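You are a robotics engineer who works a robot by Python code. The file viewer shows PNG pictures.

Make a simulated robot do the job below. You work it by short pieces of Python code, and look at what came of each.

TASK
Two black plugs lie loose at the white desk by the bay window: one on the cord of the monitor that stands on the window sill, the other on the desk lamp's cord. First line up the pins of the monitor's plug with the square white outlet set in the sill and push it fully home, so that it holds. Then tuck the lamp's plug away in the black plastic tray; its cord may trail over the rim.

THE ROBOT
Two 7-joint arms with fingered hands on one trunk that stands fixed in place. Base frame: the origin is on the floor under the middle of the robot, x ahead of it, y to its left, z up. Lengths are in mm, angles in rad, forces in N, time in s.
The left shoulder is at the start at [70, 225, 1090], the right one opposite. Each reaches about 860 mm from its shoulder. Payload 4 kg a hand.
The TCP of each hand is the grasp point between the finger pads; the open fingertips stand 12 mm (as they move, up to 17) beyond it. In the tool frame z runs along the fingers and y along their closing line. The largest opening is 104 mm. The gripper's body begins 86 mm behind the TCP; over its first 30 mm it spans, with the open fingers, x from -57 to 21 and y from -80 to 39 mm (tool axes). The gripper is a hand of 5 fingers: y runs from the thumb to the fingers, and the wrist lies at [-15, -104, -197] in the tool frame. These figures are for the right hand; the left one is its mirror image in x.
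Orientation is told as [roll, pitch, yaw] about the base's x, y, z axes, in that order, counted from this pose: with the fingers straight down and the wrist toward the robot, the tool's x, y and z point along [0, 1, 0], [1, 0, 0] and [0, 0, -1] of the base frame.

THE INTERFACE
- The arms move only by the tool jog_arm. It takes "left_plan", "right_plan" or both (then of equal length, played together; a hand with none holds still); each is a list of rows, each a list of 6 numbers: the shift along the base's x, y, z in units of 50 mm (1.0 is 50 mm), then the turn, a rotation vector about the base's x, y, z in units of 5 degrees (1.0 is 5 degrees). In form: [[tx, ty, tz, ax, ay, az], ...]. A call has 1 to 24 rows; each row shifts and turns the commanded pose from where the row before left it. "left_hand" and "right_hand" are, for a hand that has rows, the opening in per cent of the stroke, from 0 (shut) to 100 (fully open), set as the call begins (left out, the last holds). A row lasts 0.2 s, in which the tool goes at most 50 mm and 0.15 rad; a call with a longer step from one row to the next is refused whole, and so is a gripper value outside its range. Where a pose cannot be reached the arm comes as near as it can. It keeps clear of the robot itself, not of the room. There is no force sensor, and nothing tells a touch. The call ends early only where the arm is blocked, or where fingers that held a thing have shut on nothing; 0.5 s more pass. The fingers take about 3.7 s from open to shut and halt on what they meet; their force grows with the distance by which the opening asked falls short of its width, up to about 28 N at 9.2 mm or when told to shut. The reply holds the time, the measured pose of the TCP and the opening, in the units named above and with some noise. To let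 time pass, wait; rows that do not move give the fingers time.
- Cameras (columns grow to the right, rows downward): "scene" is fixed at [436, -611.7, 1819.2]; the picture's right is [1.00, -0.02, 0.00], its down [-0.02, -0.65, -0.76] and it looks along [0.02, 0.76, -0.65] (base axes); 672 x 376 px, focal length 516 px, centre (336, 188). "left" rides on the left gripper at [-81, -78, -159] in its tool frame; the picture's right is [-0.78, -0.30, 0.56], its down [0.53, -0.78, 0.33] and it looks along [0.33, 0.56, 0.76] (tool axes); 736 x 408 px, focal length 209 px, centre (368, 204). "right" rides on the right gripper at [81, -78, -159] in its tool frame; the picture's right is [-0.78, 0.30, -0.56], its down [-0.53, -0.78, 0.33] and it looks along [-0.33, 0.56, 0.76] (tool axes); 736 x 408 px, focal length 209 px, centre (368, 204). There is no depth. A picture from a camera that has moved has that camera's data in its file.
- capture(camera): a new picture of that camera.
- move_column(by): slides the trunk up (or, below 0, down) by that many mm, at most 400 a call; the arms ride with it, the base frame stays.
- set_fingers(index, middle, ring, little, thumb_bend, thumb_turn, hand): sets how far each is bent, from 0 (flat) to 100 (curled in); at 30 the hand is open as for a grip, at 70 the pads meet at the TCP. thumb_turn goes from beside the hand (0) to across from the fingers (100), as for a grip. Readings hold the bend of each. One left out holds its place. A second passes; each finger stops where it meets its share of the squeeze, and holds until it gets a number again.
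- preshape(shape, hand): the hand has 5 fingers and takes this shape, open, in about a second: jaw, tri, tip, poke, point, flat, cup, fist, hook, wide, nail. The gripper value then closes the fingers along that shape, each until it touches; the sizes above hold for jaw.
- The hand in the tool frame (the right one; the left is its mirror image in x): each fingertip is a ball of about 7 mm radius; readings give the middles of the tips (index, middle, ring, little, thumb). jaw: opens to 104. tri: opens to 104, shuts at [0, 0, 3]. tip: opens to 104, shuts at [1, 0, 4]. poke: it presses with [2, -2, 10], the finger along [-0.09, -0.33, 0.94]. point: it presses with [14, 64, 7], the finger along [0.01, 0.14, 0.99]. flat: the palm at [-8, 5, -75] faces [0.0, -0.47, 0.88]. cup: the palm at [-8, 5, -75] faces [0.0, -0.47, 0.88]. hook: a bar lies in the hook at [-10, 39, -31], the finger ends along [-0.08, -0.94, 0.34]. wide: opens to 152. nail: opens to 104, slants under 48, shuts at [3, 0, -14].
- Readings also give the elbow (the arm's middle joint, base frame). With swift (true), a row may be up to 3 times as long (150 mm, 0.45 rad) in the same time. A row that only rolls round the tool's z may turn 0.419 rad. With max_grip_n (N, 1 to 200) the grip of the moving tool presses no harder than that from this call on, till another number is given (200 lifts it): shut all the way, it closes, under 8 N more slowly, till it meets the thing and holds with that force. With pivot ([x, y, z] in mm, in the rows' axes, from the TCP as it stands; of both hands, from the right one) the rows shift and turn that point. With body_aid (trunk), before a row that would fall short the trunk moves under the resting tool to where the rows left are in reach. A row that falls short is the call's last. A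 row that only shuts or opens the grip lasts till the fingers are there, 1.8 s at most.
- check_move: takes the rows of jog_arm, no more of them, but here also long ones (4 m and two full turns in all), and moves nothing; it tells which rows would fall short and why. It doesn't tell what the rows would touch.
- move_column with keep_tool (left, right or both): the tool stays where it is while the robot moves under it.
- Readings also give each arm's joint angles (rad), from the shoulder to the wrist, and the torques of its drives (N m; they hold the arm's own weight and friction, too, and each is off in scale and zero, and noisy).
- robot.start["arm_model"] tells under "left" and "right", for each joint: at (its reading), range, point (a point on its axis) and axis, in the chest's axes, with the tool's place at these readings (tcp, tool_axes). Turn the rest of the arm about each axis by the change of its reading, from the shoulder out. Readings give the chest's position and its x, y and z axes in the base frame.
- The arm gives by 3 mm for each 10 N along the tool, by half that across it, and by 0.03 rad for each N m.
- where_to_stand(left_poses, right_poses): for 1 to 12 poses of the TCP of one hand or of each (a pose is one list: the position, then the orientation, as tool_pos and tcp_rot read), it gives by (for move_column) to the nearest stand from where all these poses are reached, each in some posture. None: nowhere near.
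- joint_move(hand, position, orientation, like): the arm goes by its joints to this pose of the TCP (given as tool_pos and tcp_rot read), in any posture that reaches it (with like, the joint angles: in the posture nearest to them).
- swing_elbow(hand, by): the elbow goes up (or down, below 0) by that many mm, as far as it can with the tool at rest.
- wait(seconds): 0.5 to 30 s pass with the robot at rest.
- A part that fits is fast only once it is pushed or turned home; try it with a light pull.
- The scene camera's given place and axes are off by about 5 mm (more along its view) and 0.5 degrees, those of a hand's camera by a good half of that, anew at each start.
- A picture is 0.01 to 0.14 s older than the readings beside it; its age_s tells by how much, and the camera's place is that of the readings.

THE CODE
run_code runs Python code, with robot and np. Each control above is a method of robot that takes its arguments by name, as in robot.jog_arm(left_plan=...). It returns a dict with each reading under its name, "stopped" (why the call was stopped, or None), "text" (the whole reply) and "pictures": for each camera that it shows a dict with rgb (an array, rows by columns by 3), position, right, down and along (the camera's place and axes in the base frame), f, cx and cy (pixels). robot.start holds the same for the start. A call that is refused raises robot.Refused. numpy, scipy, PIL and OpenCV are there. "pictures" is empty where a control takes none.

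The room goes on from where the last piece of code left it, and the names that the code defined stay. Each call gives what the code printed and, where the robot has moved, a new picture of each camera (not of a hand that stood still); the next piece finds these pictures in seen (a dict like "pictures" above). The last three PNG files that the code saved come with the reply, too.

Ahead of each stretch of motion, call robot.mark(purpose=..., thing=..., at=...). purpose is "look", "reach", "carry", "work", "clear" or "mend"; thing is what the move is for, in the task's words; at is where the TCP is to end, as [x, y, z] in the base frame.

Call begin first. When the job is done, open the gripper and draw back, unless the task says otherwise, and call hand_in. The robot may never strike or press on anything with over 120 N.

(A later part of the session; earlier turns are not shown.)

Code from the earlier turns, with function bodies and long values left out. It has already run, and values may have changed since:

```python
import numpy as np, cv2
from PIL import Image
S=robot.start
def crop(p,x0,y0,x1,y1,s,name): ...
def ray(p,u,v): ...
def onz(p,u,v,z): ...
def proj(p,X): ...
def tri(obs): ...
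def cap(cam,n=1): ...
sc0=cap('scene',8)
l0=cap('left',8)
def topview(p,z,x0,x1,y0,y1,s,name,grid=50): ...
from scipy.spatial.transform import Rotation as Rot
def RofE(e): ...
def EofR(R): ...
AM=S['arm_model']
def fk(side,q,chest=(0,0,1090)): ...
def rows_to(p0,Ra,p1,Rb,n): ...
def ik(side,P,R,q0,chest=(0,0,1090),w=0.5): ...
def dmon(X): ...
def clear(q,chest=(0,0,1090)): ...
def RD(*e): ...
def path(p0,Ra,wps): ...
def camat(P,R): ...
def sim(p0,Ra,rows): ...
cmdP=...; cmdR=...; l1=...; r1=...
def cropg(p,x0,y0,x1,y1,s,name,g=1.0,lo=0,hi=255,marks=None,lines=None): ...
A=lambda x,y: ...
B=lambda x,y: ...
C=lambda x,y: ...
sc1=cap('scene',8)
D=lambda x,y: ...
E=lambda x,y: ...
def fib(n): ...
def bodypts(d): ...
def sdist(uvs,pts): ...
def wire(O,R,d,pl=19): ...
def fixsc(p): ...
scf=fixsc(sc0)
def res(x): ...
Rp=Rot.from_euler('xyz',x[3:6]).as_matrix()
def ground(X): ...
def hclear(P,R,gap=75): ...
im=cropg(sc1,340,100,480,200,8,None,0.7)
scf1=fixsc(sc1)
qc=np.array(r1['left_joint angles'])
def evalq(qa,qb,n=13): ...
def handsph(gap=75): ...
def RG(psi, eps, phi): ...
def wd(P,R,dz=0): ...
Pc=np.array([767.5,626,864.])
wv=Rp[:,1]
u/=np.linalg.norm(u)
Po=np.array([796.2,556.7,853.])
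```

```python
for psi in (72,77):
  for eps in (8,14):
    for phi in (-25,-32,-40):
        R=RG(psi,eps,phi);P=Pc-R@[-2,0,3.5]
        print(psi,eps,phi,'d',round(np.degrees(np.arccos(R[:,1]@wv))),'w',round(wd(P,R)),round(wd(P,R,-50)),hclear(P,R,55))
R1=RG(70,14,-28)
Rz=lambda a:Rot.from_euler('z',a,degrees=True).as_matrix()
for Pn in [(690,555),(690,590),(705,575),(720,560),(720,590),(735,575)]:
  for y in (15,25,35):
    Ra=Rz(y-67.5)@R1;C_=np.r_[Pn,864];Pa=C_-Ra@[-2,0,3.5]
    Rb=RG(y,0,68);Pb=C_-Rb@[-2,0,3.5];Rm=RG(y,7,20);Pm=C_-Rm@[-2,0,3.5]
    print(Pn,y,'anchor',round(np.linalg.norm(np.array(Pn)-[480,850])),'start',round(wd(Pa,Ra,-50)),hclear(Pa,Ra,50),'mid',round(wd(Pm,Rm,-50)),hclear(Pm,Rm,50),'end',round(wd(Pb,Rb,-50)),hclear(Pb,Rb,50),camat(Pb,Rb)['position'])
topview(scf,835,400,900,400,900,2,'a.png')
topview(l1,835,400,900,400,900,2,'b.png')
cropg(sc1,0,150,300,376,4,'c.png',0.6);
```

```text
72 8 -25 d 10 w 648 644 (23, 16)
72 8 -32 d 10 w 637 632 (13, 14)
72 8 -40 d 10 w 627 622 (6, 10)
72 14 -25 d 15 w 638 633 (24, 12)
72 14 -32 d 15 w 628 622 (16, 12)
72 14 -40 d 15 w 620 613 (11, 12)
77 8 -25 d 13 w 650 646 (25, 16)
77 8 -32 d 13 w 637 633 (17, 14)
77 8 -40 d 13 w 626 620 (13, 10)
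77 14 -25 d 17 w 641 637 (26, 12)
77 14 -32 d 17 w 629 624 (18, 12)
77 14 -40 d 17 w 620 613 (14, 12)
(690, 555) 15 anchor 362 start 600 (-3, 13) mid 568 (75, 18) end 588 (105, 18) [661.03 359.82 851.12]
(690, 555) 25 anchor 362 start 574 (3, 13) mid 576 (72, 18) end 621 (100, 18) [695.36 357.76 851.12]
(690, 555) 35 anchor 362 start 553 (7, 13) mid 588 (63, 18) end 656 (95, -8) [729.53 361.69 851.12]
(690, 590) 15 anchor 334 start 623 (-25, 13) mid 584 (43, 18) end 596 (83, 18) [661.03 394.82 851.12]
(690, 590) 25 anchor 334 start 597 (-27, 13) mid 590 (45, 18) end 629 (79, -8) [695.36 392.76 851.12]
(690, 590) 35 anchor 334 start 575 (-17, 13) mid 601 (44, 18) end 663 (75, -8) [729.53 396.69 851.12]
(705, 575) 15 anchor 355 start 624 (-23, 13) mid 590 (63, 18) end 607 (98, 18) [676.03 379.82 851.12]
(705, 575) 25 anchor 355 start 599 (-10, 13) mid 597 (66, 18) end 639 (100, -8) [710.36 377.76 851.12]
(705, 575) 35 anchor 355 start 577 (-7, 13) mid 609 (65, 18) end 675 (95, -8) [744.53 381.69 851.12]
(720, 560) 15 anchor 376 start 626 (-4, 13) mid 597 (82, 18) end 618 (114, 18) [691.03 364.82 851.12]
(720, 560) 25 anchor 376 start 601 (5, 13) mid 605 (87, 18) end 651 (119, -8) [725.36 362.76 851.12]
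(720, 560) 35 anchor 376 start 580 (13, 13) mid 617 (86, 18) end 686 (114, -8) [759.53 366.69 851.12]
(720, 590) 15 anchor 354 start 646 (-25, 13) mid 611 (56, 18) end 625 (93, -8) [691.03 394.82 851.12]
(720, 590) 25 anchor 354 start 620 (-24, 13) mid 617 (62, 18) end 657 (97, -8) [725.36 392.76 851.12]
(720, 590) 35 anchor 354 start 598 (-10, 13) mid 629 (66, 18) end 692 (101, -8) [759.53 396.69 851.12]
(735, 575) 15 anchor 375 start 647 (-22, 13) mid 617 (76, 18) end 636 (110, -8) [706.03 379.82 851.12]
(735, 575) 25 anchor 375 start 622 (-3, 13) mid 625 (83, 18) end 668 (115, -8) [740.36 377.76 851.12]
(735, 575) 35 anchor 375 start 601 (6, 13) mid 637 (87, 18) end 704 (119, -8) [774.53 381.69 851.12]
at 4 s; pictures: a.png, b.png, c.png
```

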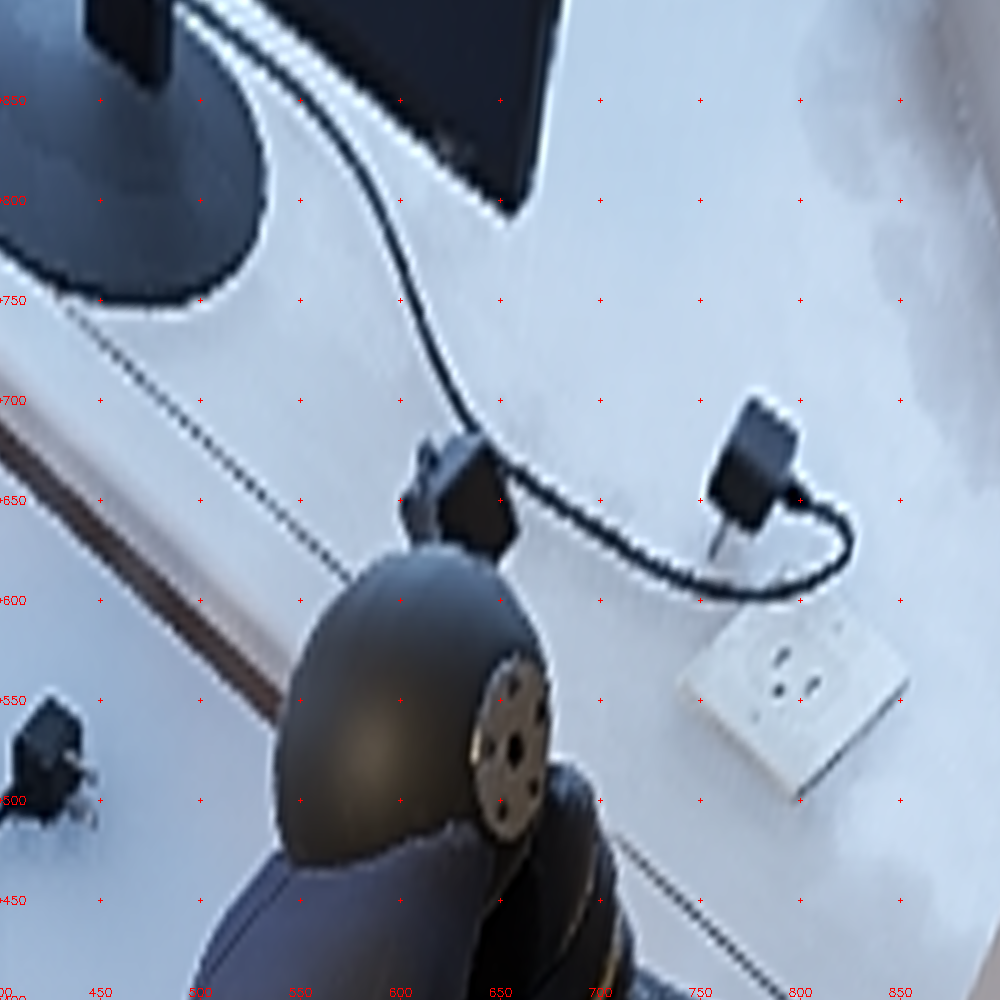

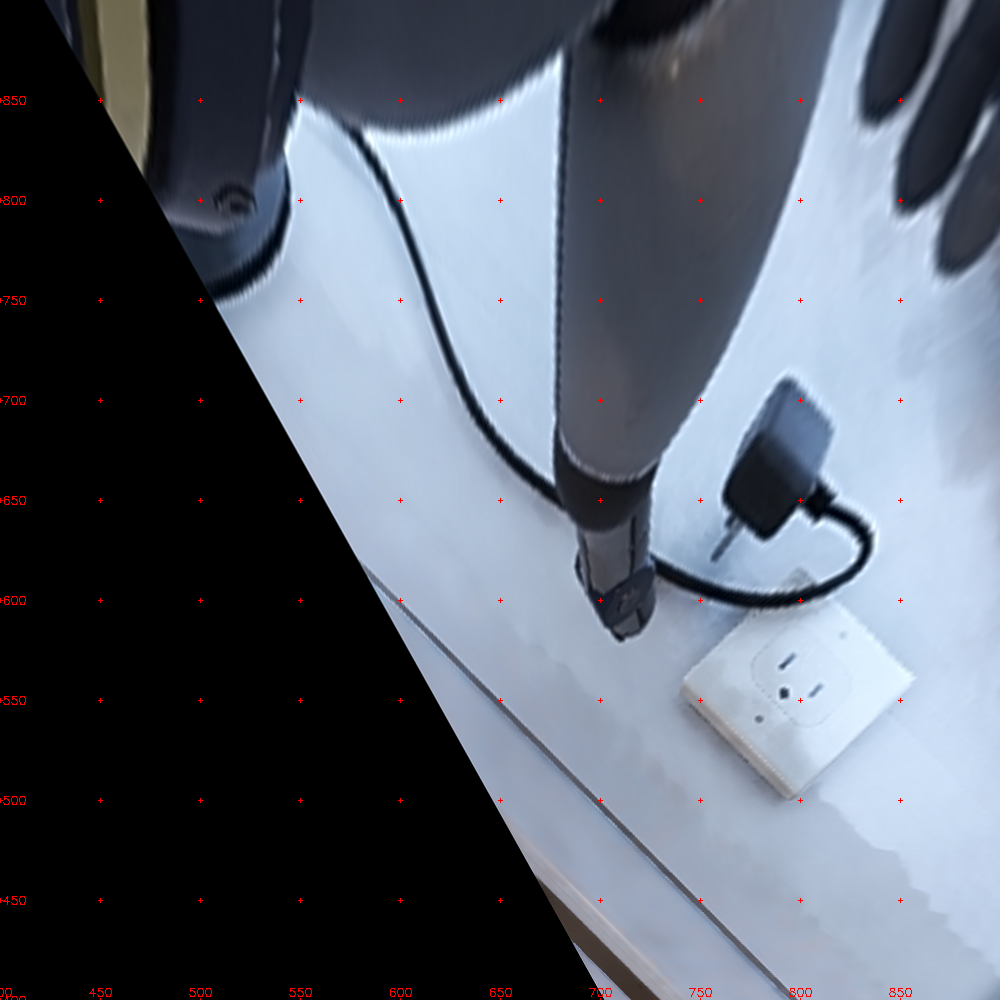

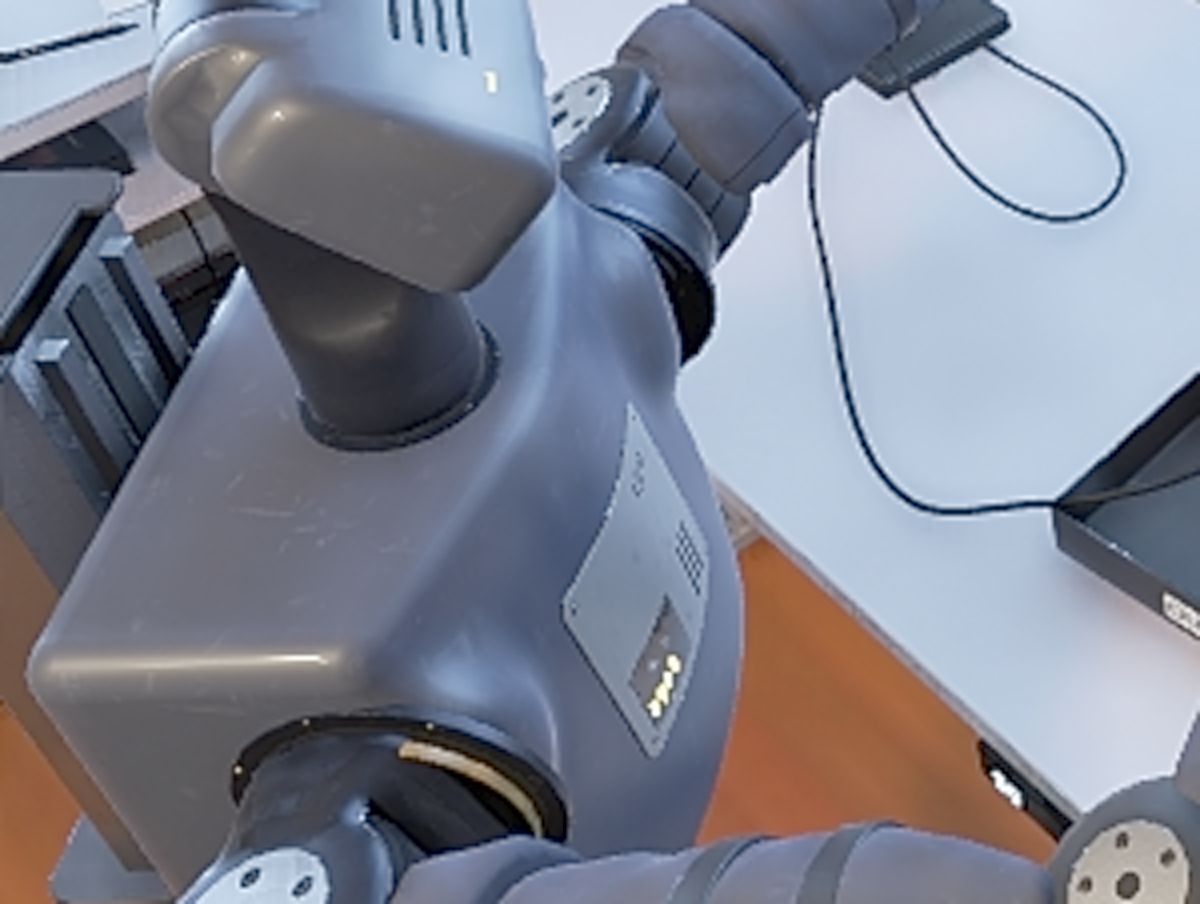

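```python
cropg(sc0,380,120,410,150,30,'a.png',0.5)
cropg(l0,315,200,345,230,30,'b.png',0.5)
from scipy.optimize import minimize
Ppre=np.array([700,560,935.]);Rpre=RG(65,10,-35)
def cost(qb):
    ps,cm,cg,cl,dev,sink=evalq(qc,qb,9)
    p,R,pts=fk('left',qb)
    L=np.linalg.norm(np.diff(ps,axis=0),axis=1).sum()+np.linalg.norm(p-Ppre)
    ang=Rot.from_matrix(R@cmdR.T).magnitude()+Rot.from_matrix(R@Rpre.T).magnitude()
    pen=lambda v:np.sum(np.maximum(0,v)**2)
    return L+150*ang+pen(np.minimum(75,cm[0]+np.arange(9)*4)-cm)+pen(50-cg)+pen(50-cl)+pen(dev-90)+pen(sink-20)+1e5*pen(qb[1]-1.36)+1e5*pen(0.3-qb[0])
_h=hclear
def hclear(P,R,gap=75):
    Sp=handsph(gap);W=Sp[:,:3]@R.T+P
    return (dmon(W)-Sp[:,3]).min()-8,(W[:,2]-Sp[:,3]-ground(W)).min()
rg=np.array(AM['left']['range'])
s=minimize(cost,[0.3,1.36,-0.3,2.2,0.5,-1.0,1.2],bounds=[(a+.1,b-.1) for a,b in rg],options=dict(maxiter=80))
qb=s.x;print(qb,s.fun)
ps,cm,cg,cl,dev,sink=evalq(qc,qb,9);print(ps,cm,cg,cl,dev,sink,np.degrees(EofR(fk('left',qb)[1])),fk('left',qb)[2][[3,5]])
```

```text
[ 0.3   1.37  1.07  2.41  1.3  -1.08  0.36] 1739.9640948310644
[[ 721.57  550.83  924.46]
 [ 702.46  537.01  991.03]
 [ 677.06  513.85 1059.  ]
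 [ 642.84  484.68 1127.23]
 [ 597.88  452.51 1192.56]
 [ 542.06  419.79 1250.48]
 [ 477.59  388.17 1296.37]
 [ 408.88  358.49 1326.8 ]
 [ 341.7   330.89 1340.67]] [ 62.8   59.39  67.88  88.76 127.3  188.29 265.   348.26 370.34] [ 56.72 123.6  191.06 257.49 326.04 298.38 264.67 228.64 194.24] [187.97 145.82 108.61  79.85  61.16  51.34  47.35  46.64  48.98] 90.01752064271548 0.0 [ 52.94 -65.31 -54.59] [[  93.48  551.5  1045.24]
 [ 126.64  377.41 1300.41]]
at 4 s; pictures: a.png, b.png
```

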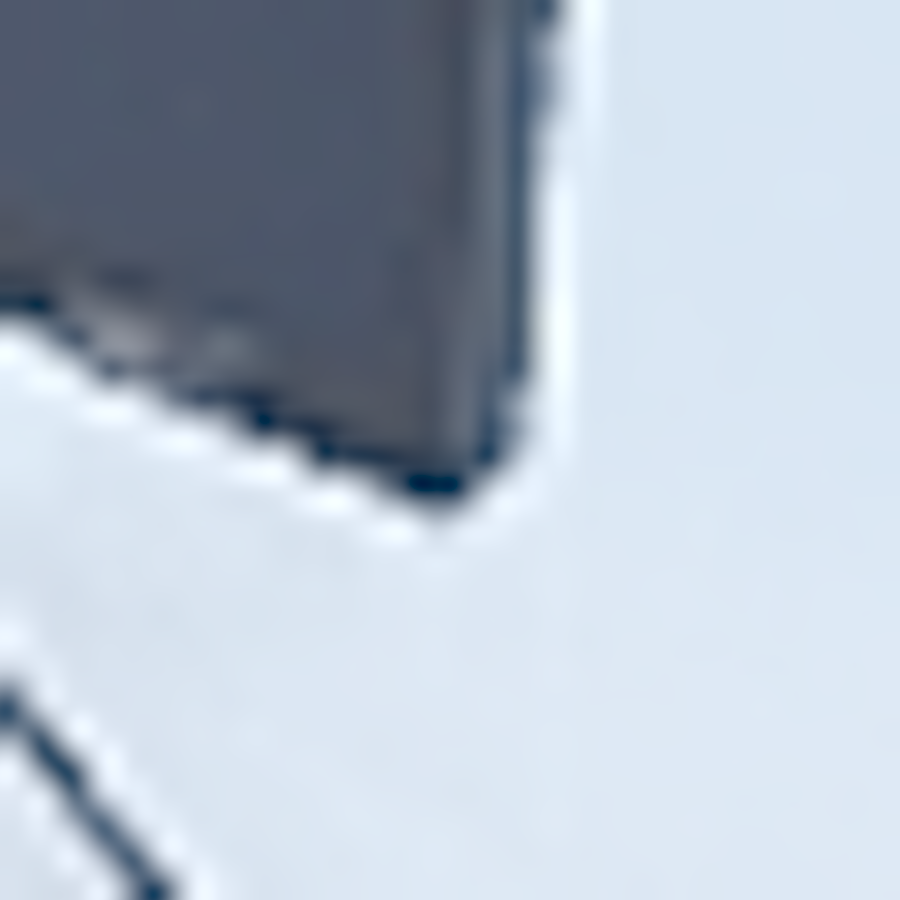

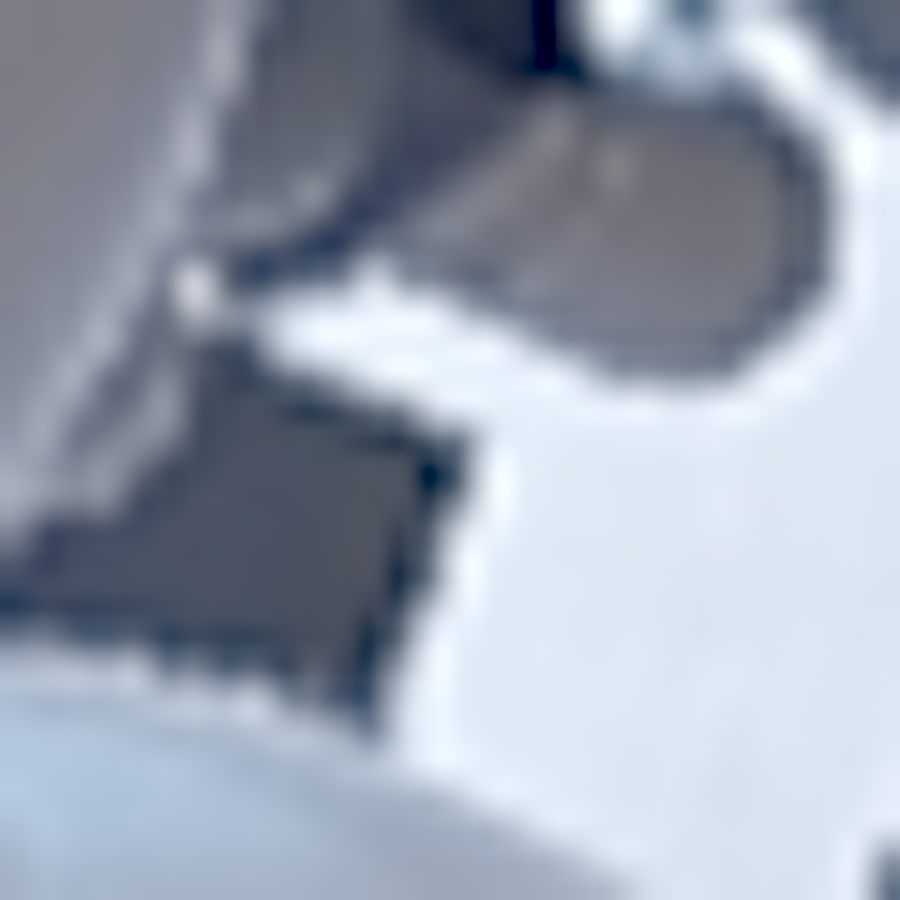

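```python
print('monitor corner',tri([(scf,380+440/30,120+515/30),(l0,315+480/30,200+435/30)]),tri([(scf,404,35.5),(l0,179,150)]))
pen=lambda v:np.sum(np.maximum(0,v)**2)
def cost2(z):
    qa,qb=z[:7],z[7:];c=0;Rs=[cmdR,fk('left',qa)[1],fk('left',qb)[1],Rpre]
    for a,b in((qc,qa),(qa,qb)):
        ps,cm,cg,cl,dev,sink=evalq(a,b,5)
        c+=np.linalg.norm(np.diff(ps,axis=0),axis=1).sum()+pen(70-cm[1:])+pen(55-cg)+pen(45-cl)+pen(dev-70)+pen(sink-15)
    c+=np.linalg.norm(ps[-1]-Ppre)+150*sum(Rot.from_matrix(Rs[i+1]@Rs[i].T).magnitude() for i in range(3))
    return c+1e5*pen(qb[1]-1.3)+1e5*pen(0.6-qb[0])
qa0,_=ik('left',np.array([560,420,1000.]),RD(0,-30,20),np.array([-0.5,1.6,0.5,2.1,0.5,-1.0,1.2]))
qb0,_=ik('left',np.array([580,440,980.]),RD(0,-30,20),np.array([0.6,1.3,-0.5,2.1,0.5,-1.0,1.2]))
s=minimize(cost2,np.r_[qa0,qb0],bounds=[(a+.1,b-.1) for a,b in rg]*2,options=dict(maxiter=50))
qa,qb=s.x[:7],s.x[7:];print(qa,qb,s.fun)
for a,b in((qc,qa),(qa,qb)):
    ps,cm,cg,cl,dev,sink=evalq(a,b,7);print(ps,cm,cg,cl,dev,sink,np.degrees(EofR(fk('left',b)[1])),fk('left',b)[2][[3,5]])
```

```text
monitor corner (array([631.06, 639.67, 940.92]), [array([-0.1,  0.1]), array([-0.1, -0. ])]) (array([ 635.52,  647.25, 1248.35]), [array([0.4, 1.9]), array([-4.7, -0.2])])
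[-0.84  1.92  0.74  2.01  0.56 -1.05  1.85] [ 0.6   1.3  -0.35  1.89  0.59 -1.13  1.19] 683.4475255402061
[[721.57 550.83 924.46]
 [702.28 533.2  923.87]
 [683.27 512.42 927.27]
 [664.16 489.4  934.56]
 [644.49 464.96 945.45]
 [623.81 439.9  959.5 ]
 [601.71 414.9  976.09]] [ 62.8   64.46  71.06  84.66 104.96 129.49 156.58] [ 56.72  57.32  61.7   69.71 115.02 129.17 145.52] [187.97 166.6  146.1  126.76 108.89  92.81  78.82] 13.536724339849433 0.5893649615998129 [-16.1  -25.22  39.03] [[ 172.11  530.86 1161.96]
 [ 423.44  359.34 1099.23]]
[[ 601.71  414.9   976.09]
 [ 583.14  479.56  999.79]
 [ 563.74  525.23 1008.09]
 [ 552.03  549.29 1004.15]
 [ 553.4   551.07  994.98]
 [ 568.75  531.79  989.15]
 [ 594.57  494.41  994.12]] [156.58 107.65  83.06  72.32  68.87  71.74  83.76] [145.52 167.49 175.47 172.15 163.97 158.5  163.56] [78.82 59.22 49.46 46.23 46.43 50.32 61.27] 70.16264835958633 0.0 [-16.1  -25.22  39.03] [[ 138.51  541.15 1022.98]
 [ 416.3   438.85 1117.27]]
at 4 s; pictures: none, as the robot has not moved
```

```python
monA=np.array([632,641.]);monB=onz(scf1,268,82,940)[:2]
mu=(monB-monA)/np.linalg.norm(monB-monA);mn=np.array([mu[1],-mu[0]]);mL=np.linalg.norm(monB-monA)
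def dmon(X):
    X=np.atleast_2d(X);a=(X[:,:2]-monA)@mu;b=(X[:,:2]-monA)@mn
    f=lambda v,lo,hi:np.maximum(0,np.maximum(lo-v,v-hi))
    return np.sqrt(f(a,0,mL)**2+f(b,0,20)**2+f(X[:,2],938,1250)**2)
def hclear(P,R,gap=75):
    Sp=handsph(gap);W=Sp[:,:3]@R.T+P
    return round((dmon(W)-Sp[:,3]).min(),1),round((W[:,2]-Sp[:,3]-ground(W)).min(),1)
def show(r):
    print({k:r[k] for k in r if k.startswith('left') or k in('stopped','clock','chest position')})
Pa=np.array([590,400,976.]);Pb=np.array([585,478,1000.]);Rab=RD(-16,-25,39)
qa,_=ik('left',Pa,Rab,qa);qb,_=ik('left',Pb,Rab,qb);print(qa,qb)
print(evalq(qc,qa,7)[1:],evalq(qa,qb,7)[1:])
robot.mark(purpose='mend',thing="arm posture, to reach the monitor's plug",at=list(Pb))
r=robot.joint_move(hand='left',position=list(Pa),orientation=list(EofR(Rab)),like=list(qa));show(r)
l2=cap('left',4);r2=r
qn=np.array(r['left_joint angles']);ev=evalq(qn,qb,9);print(ev[1:])
if r['stopped'] is None and ev[1].min()>60 and np.abs(qn-qa).max()<0.15:
    r=robot.joint_move(hand='left',position=list(Pb),orientation=list(EofR(Rab)),like=list(qb));show(r)
    l3=cap('left',4);r3=r
```

```text
[-0.83  1.92  0.74  2.06  0.56 -1.11  1.87] [ 0.61  1.31 -0.35  1.95  0.59 -1.19  1.22]
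(array([ 68.3,  68.5,  77.1,  91.5, 113.7, 140.7, 170.4]), array([ 56.7,  56.4,  60.4,  68.4, 114.1, 128.7, 145.6]), array([187.97, 166.57, 146.04, 126.68, 108.8 ,  92.72,  78.75]), np.float64(14.950231598032746), np.float64(1.59826842465327)) (array([170.4, 122.6,  97.7,  86.9,  83.4,  86.1,  98.5]), array([145.6, 167.4, 176.1, 174.1, 167.6, 163.4, 169.6]), array([78.75, 59.31, 49.58, 46.28, 46.36, 50.04, 60.66]), np.float64(66.81648167920517), np.float64(0.0))
{'stopped': None, 'clock': 5.8, 'left_tool_pos': [589.1, 398.7, 976.4], 'left_tcp_rot': [-0.275, -0.439, 0.679], 'left_finger_gap': 74.5, 'left_shape': 'jaw', 'left_bend': [42.0, 42.0, 42.0, 43.0, 41.0, 99.0], 'left_fingertips': [[-5.9, 42.7, 4.0], [10.4, 44.1, 3.6], [26.2, 43.8, 0.2], [42.5, 45.1, -13.8], [-0.3, -44.0, 3.2]], 'left_joint angles': [-0.798, 1.93, 0.696, 2.068, 0.557, -1.101, 1.89], 'left_joint torques': [13.47, 10.2, 8.62, -2.05, -0.67, -0.05, -0.1], 'left_elbow': [173.2, 528.9, 1165.5], 'chest position': [-0.6, -0.8, 1089.4]}
(array([171.3, 132.7, 109.2,  94.8,  87.5,  84.1,  84.2,  88.8,  98.5]), array([145.4, 163.1, 173.3, 176.4, 174.3, 169.5, 165.2, 163.8, 169.6]), array([80.4 , 64.28, 54.07, 48.66, 46.39, 46.03, 47.47, 51.79, 60.66]), np.float64(68.29391108247616), np.float64(0.0))
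{'stopped': None, 'clock': 9.0, 'left_tool_pos': [585.1, 478.4, 999.7], 'left_tcp_rot': [-0.286, -0.437, 0.685], 'left_finger_gap': 74.5, 'left_shape': 'jaw', 'left_bend': [42.0, 42.0, 42.0, 43.0, 41.0, 99.0], 'left_fingertips': [[-5.9, 42.7, 4.0], [10.4, 44.1, 3.6], [26.2, 43.8, 0.2], [42.5, 45.1, -13.8], [-0.3, -44.0, 3.2]], 'left_joint angles': [0.586, 1.297, -0.321, 1.953, 0.586, -1.196, 1.22], 'left_joint torques': [11.13, 15.13, 8.99, 1.5, -0.58, 0.66, -0.09], 'left_elbow': [138.1, 540.1, 1020.8], 'chest position': [-0.7, -0.8, 1089.7]}
at 9 s; pictures: scene, left
```

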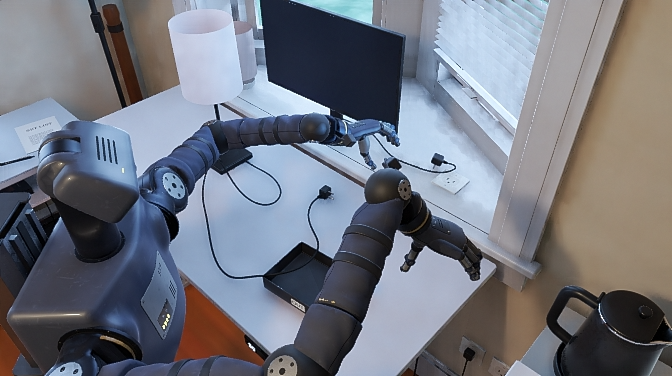

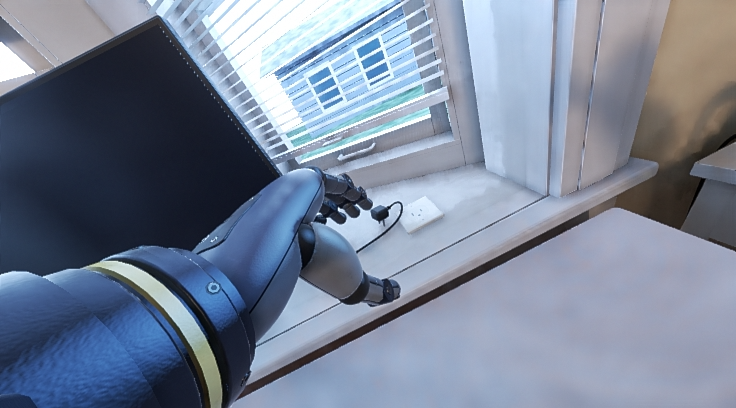

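```python
robot.mark(purpose='reach',thing="monitor's plug",at=[766,626,867])
r=robot.move_column(by=-60);show(r);print(r['right_tool_pos'])
r=robot.preshape(shape='tip',hand='left');show(r)
l4=cap('left',6);r4=r;sc4=fixsc(cap('scene',6))
cropg(l4,280,150,460,330,6,'a.png',0.6)
cropg(sc4,300,100,480,220,6,'b.png',0.7);
```

```text
{'stopped': None, 'clock': 10.3, 'left_tool_pos': [585.2, 478.2, 941.8], 'left_tcp_rot': [-0.287, -0.437, 0.687], 'left_finger_gap': 74.5, 'left_shape': 'jaw', 'left_bend': [42.0, 42.0, 42.0, 43.0, 41.0, 99.0], 'left_fingertips': [[-5.9, 42.7, 4.0], [10.4, 44.1, 3.6], [26.2, 43.8, 0.2], [42.5, 45.1, -13.8], [-0.3, -44.0, 3.2]], 'left_joint angles': [0.585, 1.297, -0.319, 1.953, 0.585, -1.196, 1.22], 'left_joint torques': [12.24, 13.54, 8.96, 0.65, -0.65, 0.66, -0.18], 'left_elbow': [138.2, 543.1, 959.1], 'chest position': [-0.6, -0.5, 1031.4]}
[632.0, 12.9, 1028.6]
{'stopped': None, 'clock': 11.2, 'left_tool_pos': [585.6, 478.3, 941.3], 'left_tcp_rot': [-0.287, -0.437, 0.687], 'left_finger_gap': 97.5, 'left_shape': 'tip', 'left_bend': [30.0, 90.0, 94.0, 93.0, 34.0, 98.0], 'left_fingertips': [[-0.8, 57.5, 2.5], [9.3, -4.4, -41.9], [24.8, -7.1, -53.0], [36.0, -9.1, -57.4], [0.7, -59.0, 2.2]], 'left_joint angles': [0.586, 1.297, -0.319, 1.953, 0.585, -1.196, 1.22], 'left_joint torques': [11.75, 14.32, 8.88, 1.02, -0.54, 0.57, -0.14], 'left_elbow': [138.2, 543.1, 959.1], 'chest position': [-0.2, -0.3, 1031.3]}
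at 20 s; pictures: scene, right, left, a.png, b.png
```

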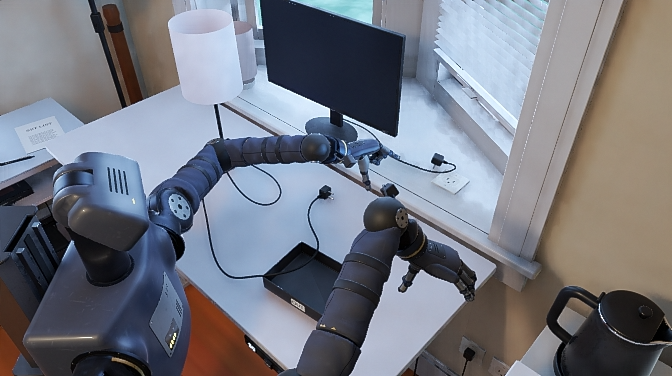

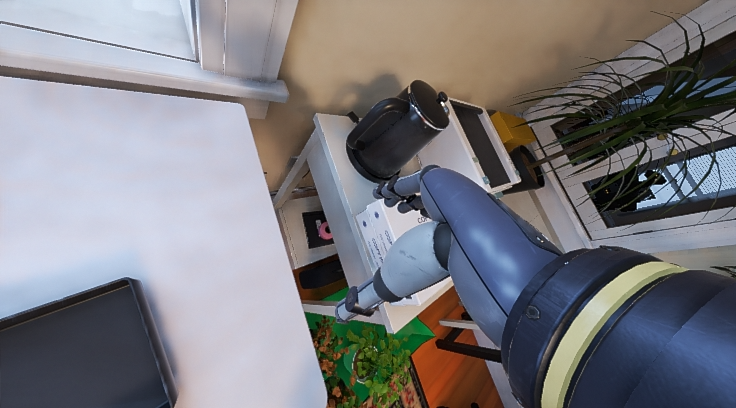

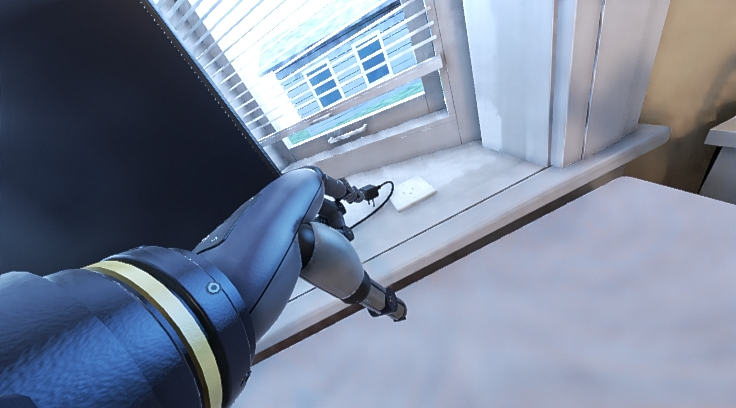

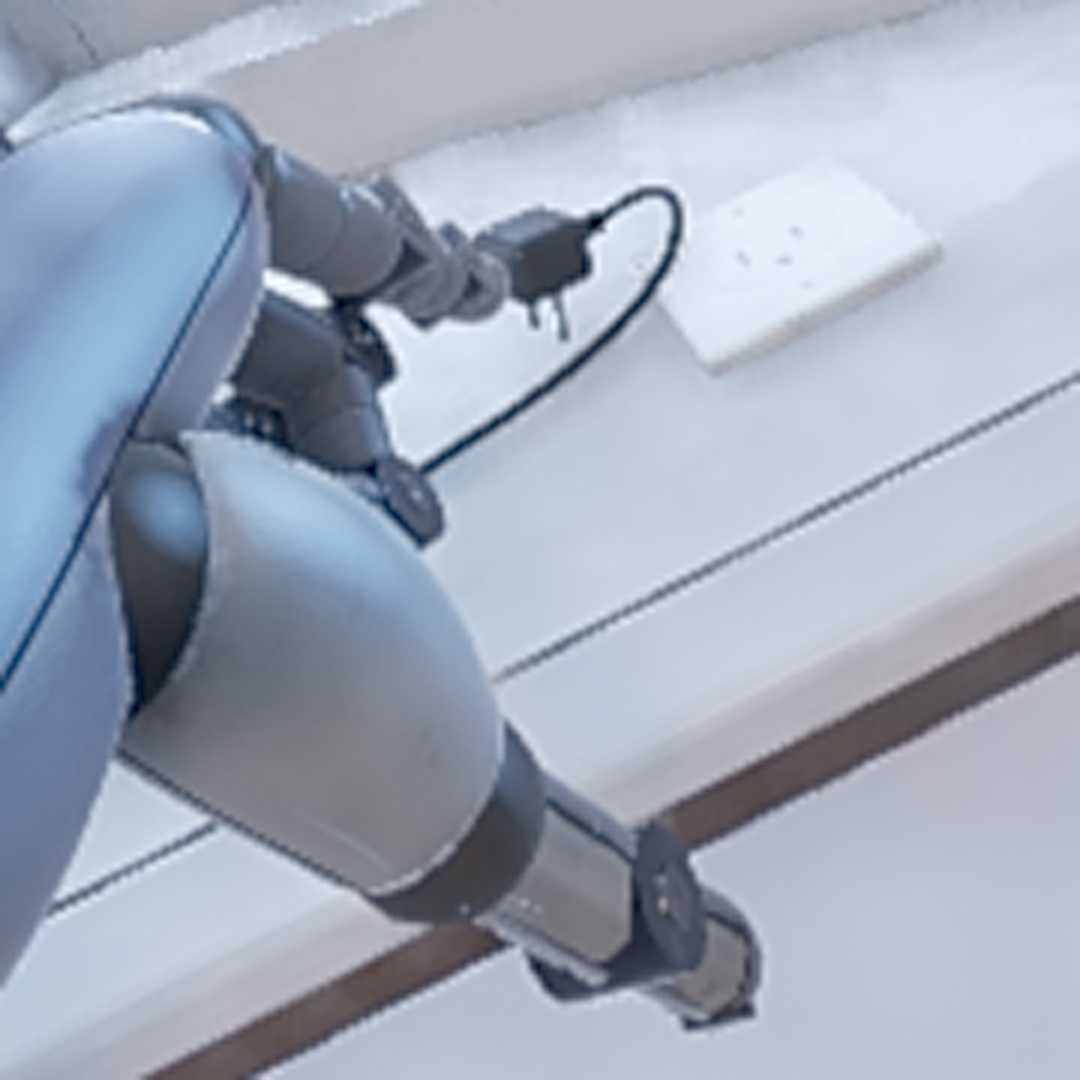

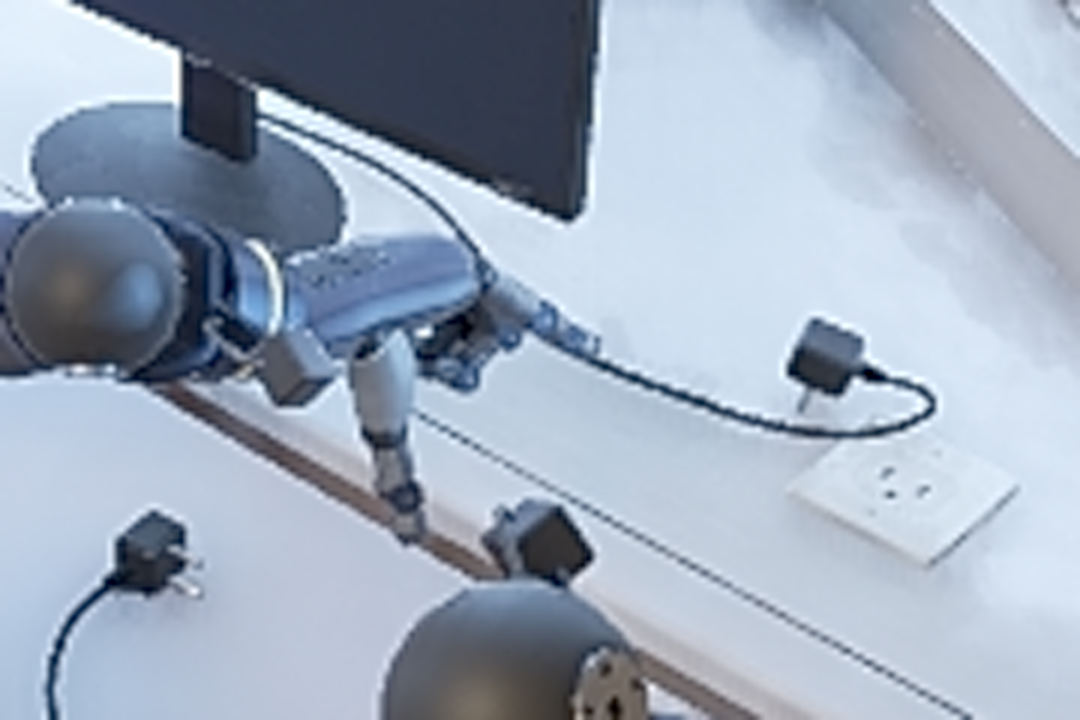

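```python
def handsph(gap=75):
    g=gap/2+8;Sp=[[15,-104,-197,40],[15,-71,-153,33],[-84,-82,-165,24],[-45,-85,-170,12]]
    for y,z in [(-50,-125),(-25,-108),(0,-95),(20,-82)]:
        for x in (-2,18,38): Sp.append([x,y,z,20])
    Sp+=[[-12,32,-72,13],[-7,24+g*.5,-35,11],[-2,12+g*.85,-13,9],[0,g,4,7.5]]
    for x,t in [(8,[9,-4,-42]),(28,[25,-7,-53]),(47,[36,-9,-57])]:
        Sp+=[[x,32,-72,13],[x,22,-32-(x>20)*5,11],[(x+t[0])/2,2,t[2]+14,10],t+[7.5]]
    Sp+=[[-3,-40,-85,19],[-3,-30-g*.35,-55,18],[0,-12-g*.8,-20,11],[0,-g,3,8]]
    return np.array(Sp,float)
im=cropg(sc4,300,100,480,220,6,None,0.7);P4=np.array(r4['left_tool_pos']);R4=RofE(r4['left_tcp_rot'])
for s_ in handsph(100):
    X=P4+R4@s_[:3];u=proj(sc4,X);rad=s_[3]*516.5/((X-sc4['position'])@sc4['along'])
    cv2.circle(im,(int((u[0]-300)*6),int((u[1]-100)*6)),int(rad*6),(255,0,0),1)
Image.fromarray(im).save('a.png')
F=lambda x,y:(l4,280+x/6,150+y/6)
print('near tip',tri([F(565,337),(l1,*E(650,882))]),tri([F(565,337),(l1,*E(650,882)),(scf,*B(214,456)[1:])]))
print('far tip',tri([F(535,326),(l1,*E(537,778))]))
print('relief',tri([F(602,217),(l1,*E(738,272))]))
print('earth',tri([F(784,260),(l1,*D(447,510)),C(473,386)]))
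print('mon top',tri([(l3,160,16),(l0,179,150)]),tri([(l3,160,16),(scf,404,35.5)]))
Pc=np.array([768.5,627,865.5])
for psi in (67,72,77):
  for eps in (0,5,10):
    for phi in (-30,-40,-50,-60,-70):
        R=RG(psi,eps,phi);P=Pc-R@[0,0,3.5]
        print(psi,eps,phi,'d',round(np.degrees(np.arccos(R[:,1]@wv))),'w',round(wd(P,R,-59)),hclear(P,R,50))
```

```text
near tip (array([757.91, 622.81, 832.98]), [array([-0.1, -0.1]), array([0.1, 0.1])]) (array([756.03, 620.74, 835.17]), [array([-0.1, -0.2]), array([-0.3,  0.5]), array([0.2, 0.2])])
far tip (array([766.18, 642.07, 831.07]), [array([-0.1, -0.1]), array([0.2, 0.1])])
relief (array([792.77, 613.68, 858.78]), [array([-0.2, -0.2]), array([0.3, 0.2])])
earth (array([787.72, 548.29, 839.39]), [array([-0.3,  0.2]), array([0.7, 0.9]), array([-0.3, -0.4])])
mon top (array([ 640.92,  648.32, 1243.75]), [array([-0.1,  0.6]), array([-0.1, -0.4])]) (array([ 639.65,  654.5 , 1247.91]), [array([-6.3, -0.8]), array([1.6, 0.9])])
67 0 -30 d 1 w 656 (np.float64(15.3), np.float64(22.6))
67 0 -40 d 1 w 641 (np.float64(1.6), np.float64(20.3))
67 0 -50 d 1 w 631 (np.float64(-2.4), np.float64(9.5))
67 0 -60 d 1 w 625 (np.float64(0.5), np.float64(-1.0))
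67 0 -70 d 1 w 624 (np.float64(10.4), np.float64(-10.8))
67 5 -30 d 6 w 645 (np.float64(17.9), np.float64(20.1))
67 5 -40 d 6 w 632 (np.float64(5.2), np.float64(20.0))
67 5 -50 d 6 w 623 (np.float64(5.1), np.float64(11.5))
67 5 -60 d 6 w 620 (np.float64(7.3), np.float64(1.0))
67 5 -70 d 6 w 622 (np.float64(15.7), np.float64(-8.8))
67 10 -30 d 10 w 634 (np.float64(19.8), np.float64(17.2))
67 10 -40 d 10 w 623 (np.float64(10.2), np.float64(17.1))
67 10 -50 d 10 w 617 (np.float64(12.0), np.float64(13.5))
67 10 -60 d 10 w 616 (np.float64(13.3), np.float64(3.2))
67 10 -70 d 10 w 621 (np.float64(21.3), np.float64(-6.5))
72 0 -30 d 4 w 654 (np.float64(20.6), np.float64(22.6))
72 0 -40 d 4 w 637 (np.float64(10.8), np.float64(20.3))
72 0 -50 d 4 w 624 (np.float64(9.4), np.float64(9.5))
72 0 -60 d 4 w 617 (np.float64(10.7), np.float64(-1.0))
72 0 -70 d 4 w 615 (np.float64(16.8), np.float64(-10.8))
72 5 -30 d 7 w 643 (np.float64(23.2), np.float64(20.1))
72 5 -40 d 7 w 628 (np.float64(14.3), np.float64(20.0))
72 5 -50 d 7 w 617 (np.float64(16.6), np.float64(11.5))
72 5 -60 d 7 w 612 (np.float64(17.3), np.float64(1.0))
72 5 -70 d 7 w 613 (np.float64(22.4), np.float64(-8.8))
72 10 -30 d 11 w 634 (np.float64(25.0), np.float64(17.2))
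72 10 -40 d 11 w 620 (np.float64(17.3), np.float64(17.1))
72 10 -50 d 11 w 611 (np.float64(21.6), np.float64(13.5))
72 10 -60 d 11 w 609 (np.float64(22.9), np.float64(3.2))
72 10 -70 d 11 w 612 (np.float64(27.3), np.float64(-6.5))
77 0 -30 d 9 w 653 (np.float64(25.3), np.float64(22.6))
77 0 -40 d 9 w 634 (np.float64(16.9), np.float64(20.3))
77 0 -50 d 9 w 619 (np.float64(20.3), np.float64(9.5))
77 0 -60 d 9 w 610 (np.float64(21.9), np.float64(-1.0))
77 0 -70 d 9 w 607 (np.float64(25.3), np.float64(-10.8))
77 5 -30 d 11 w 644 (np.float64(25.7), np.float64(20.1))
77 5 -40 d 11 w 626 (np.float64(20.0), np.float64(20.0))
77 5 -50 d 11 w 613 (np.float64(23.2), np.float64(11.5))
77 5 -60 d 11 w 606 (np.float64(25.4), np.float64(1.0))
77 5 -70 d 11 w 606 (np.float64(28.4), np.float64(-8.8))
77 10 -30 d 14 w 635 (np.float64(27.0), np.float64(17.2))
77 10 -40 d 14 w 619 (np.float64(22.2), np.float64(17.1))
77 10 -50 d 14 w 608 (np.float64(26.2), np.float64(13.5))
77 10 -60 d 14 w 603 (np.float64(28.5), np.float64(3.2))
77 10 -70 d 14 w 605 (np.float64(31.3), np.float64(-6.5))
at 20 s; pictures: a.png
```

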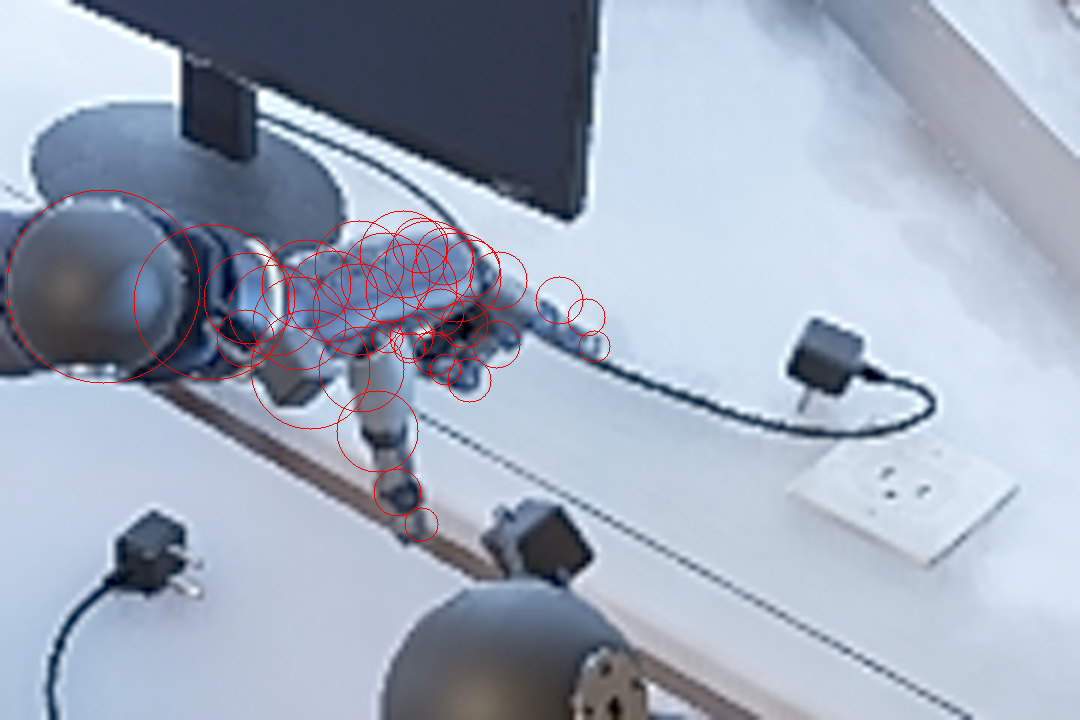

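```python
camT=camat(np.zeros(3),np.eye(3))
def drawtips(p,r,x0,y0,x1,y1,s,name,cam=None,rad=7):
    cam=cam or camT
    im=cropg(p,x0,y0,x1,y1,s,None,0.6)
    for t in r['left_fingertips']:
        u=proj(cam,t);rr_=rad*208.7/((np.array(t)-cam['position'])@cam['along'])
        cv2.circle(im,(int((u[0]-x0)*s),int((u[1]-y0)*s)),int(rr_*s),(255,0,0),1)
    Image.fromarray(im).save(name)
drawtips(l1,r1,320,180,385,235,16,'a.png')
drawtips(l1,r1,355,265,420,320,16,'b.png')
drawtips(l0,S,315,165,380,220,16,'c.png')
print(proj(camT,np.array(r1['left_fingertips'])))
for p,r in((l1,r1),(l2,r2),(l3,r3),(l4,r4)):
    Rt=RofE(r['left_tcp_rot']);print(Rt.T@(p['position']-r['left_tool_pos']),1000*Rt.T@p['along'],1000*Rt.T@p['right'])
```

```text
[[364.14 204.69]
 [351.81 211.68]
 [338.97 218.58]
 [318.72 221.76]
 [388.73 290.77]]
[ -80.54  -78.47 -160.43] [335.34 554.78 761.53] [-775.43 -296.52  557.54]
[ -80.3   -76.83 -159.35] [333.26 555.39 761.91] [-776.32 -296.84  555.98]
[ -81.65  -79.14 -159.02] [336.92 554.6  760.8 ] [-774.66 -295.87  558.76]
[ -80.87  -78.3  -158.  ] [331.96 555.37 762.41] [-776.65 -297.75  555.15]
at 20 s; pictures: a.png, b.png, c.png
```

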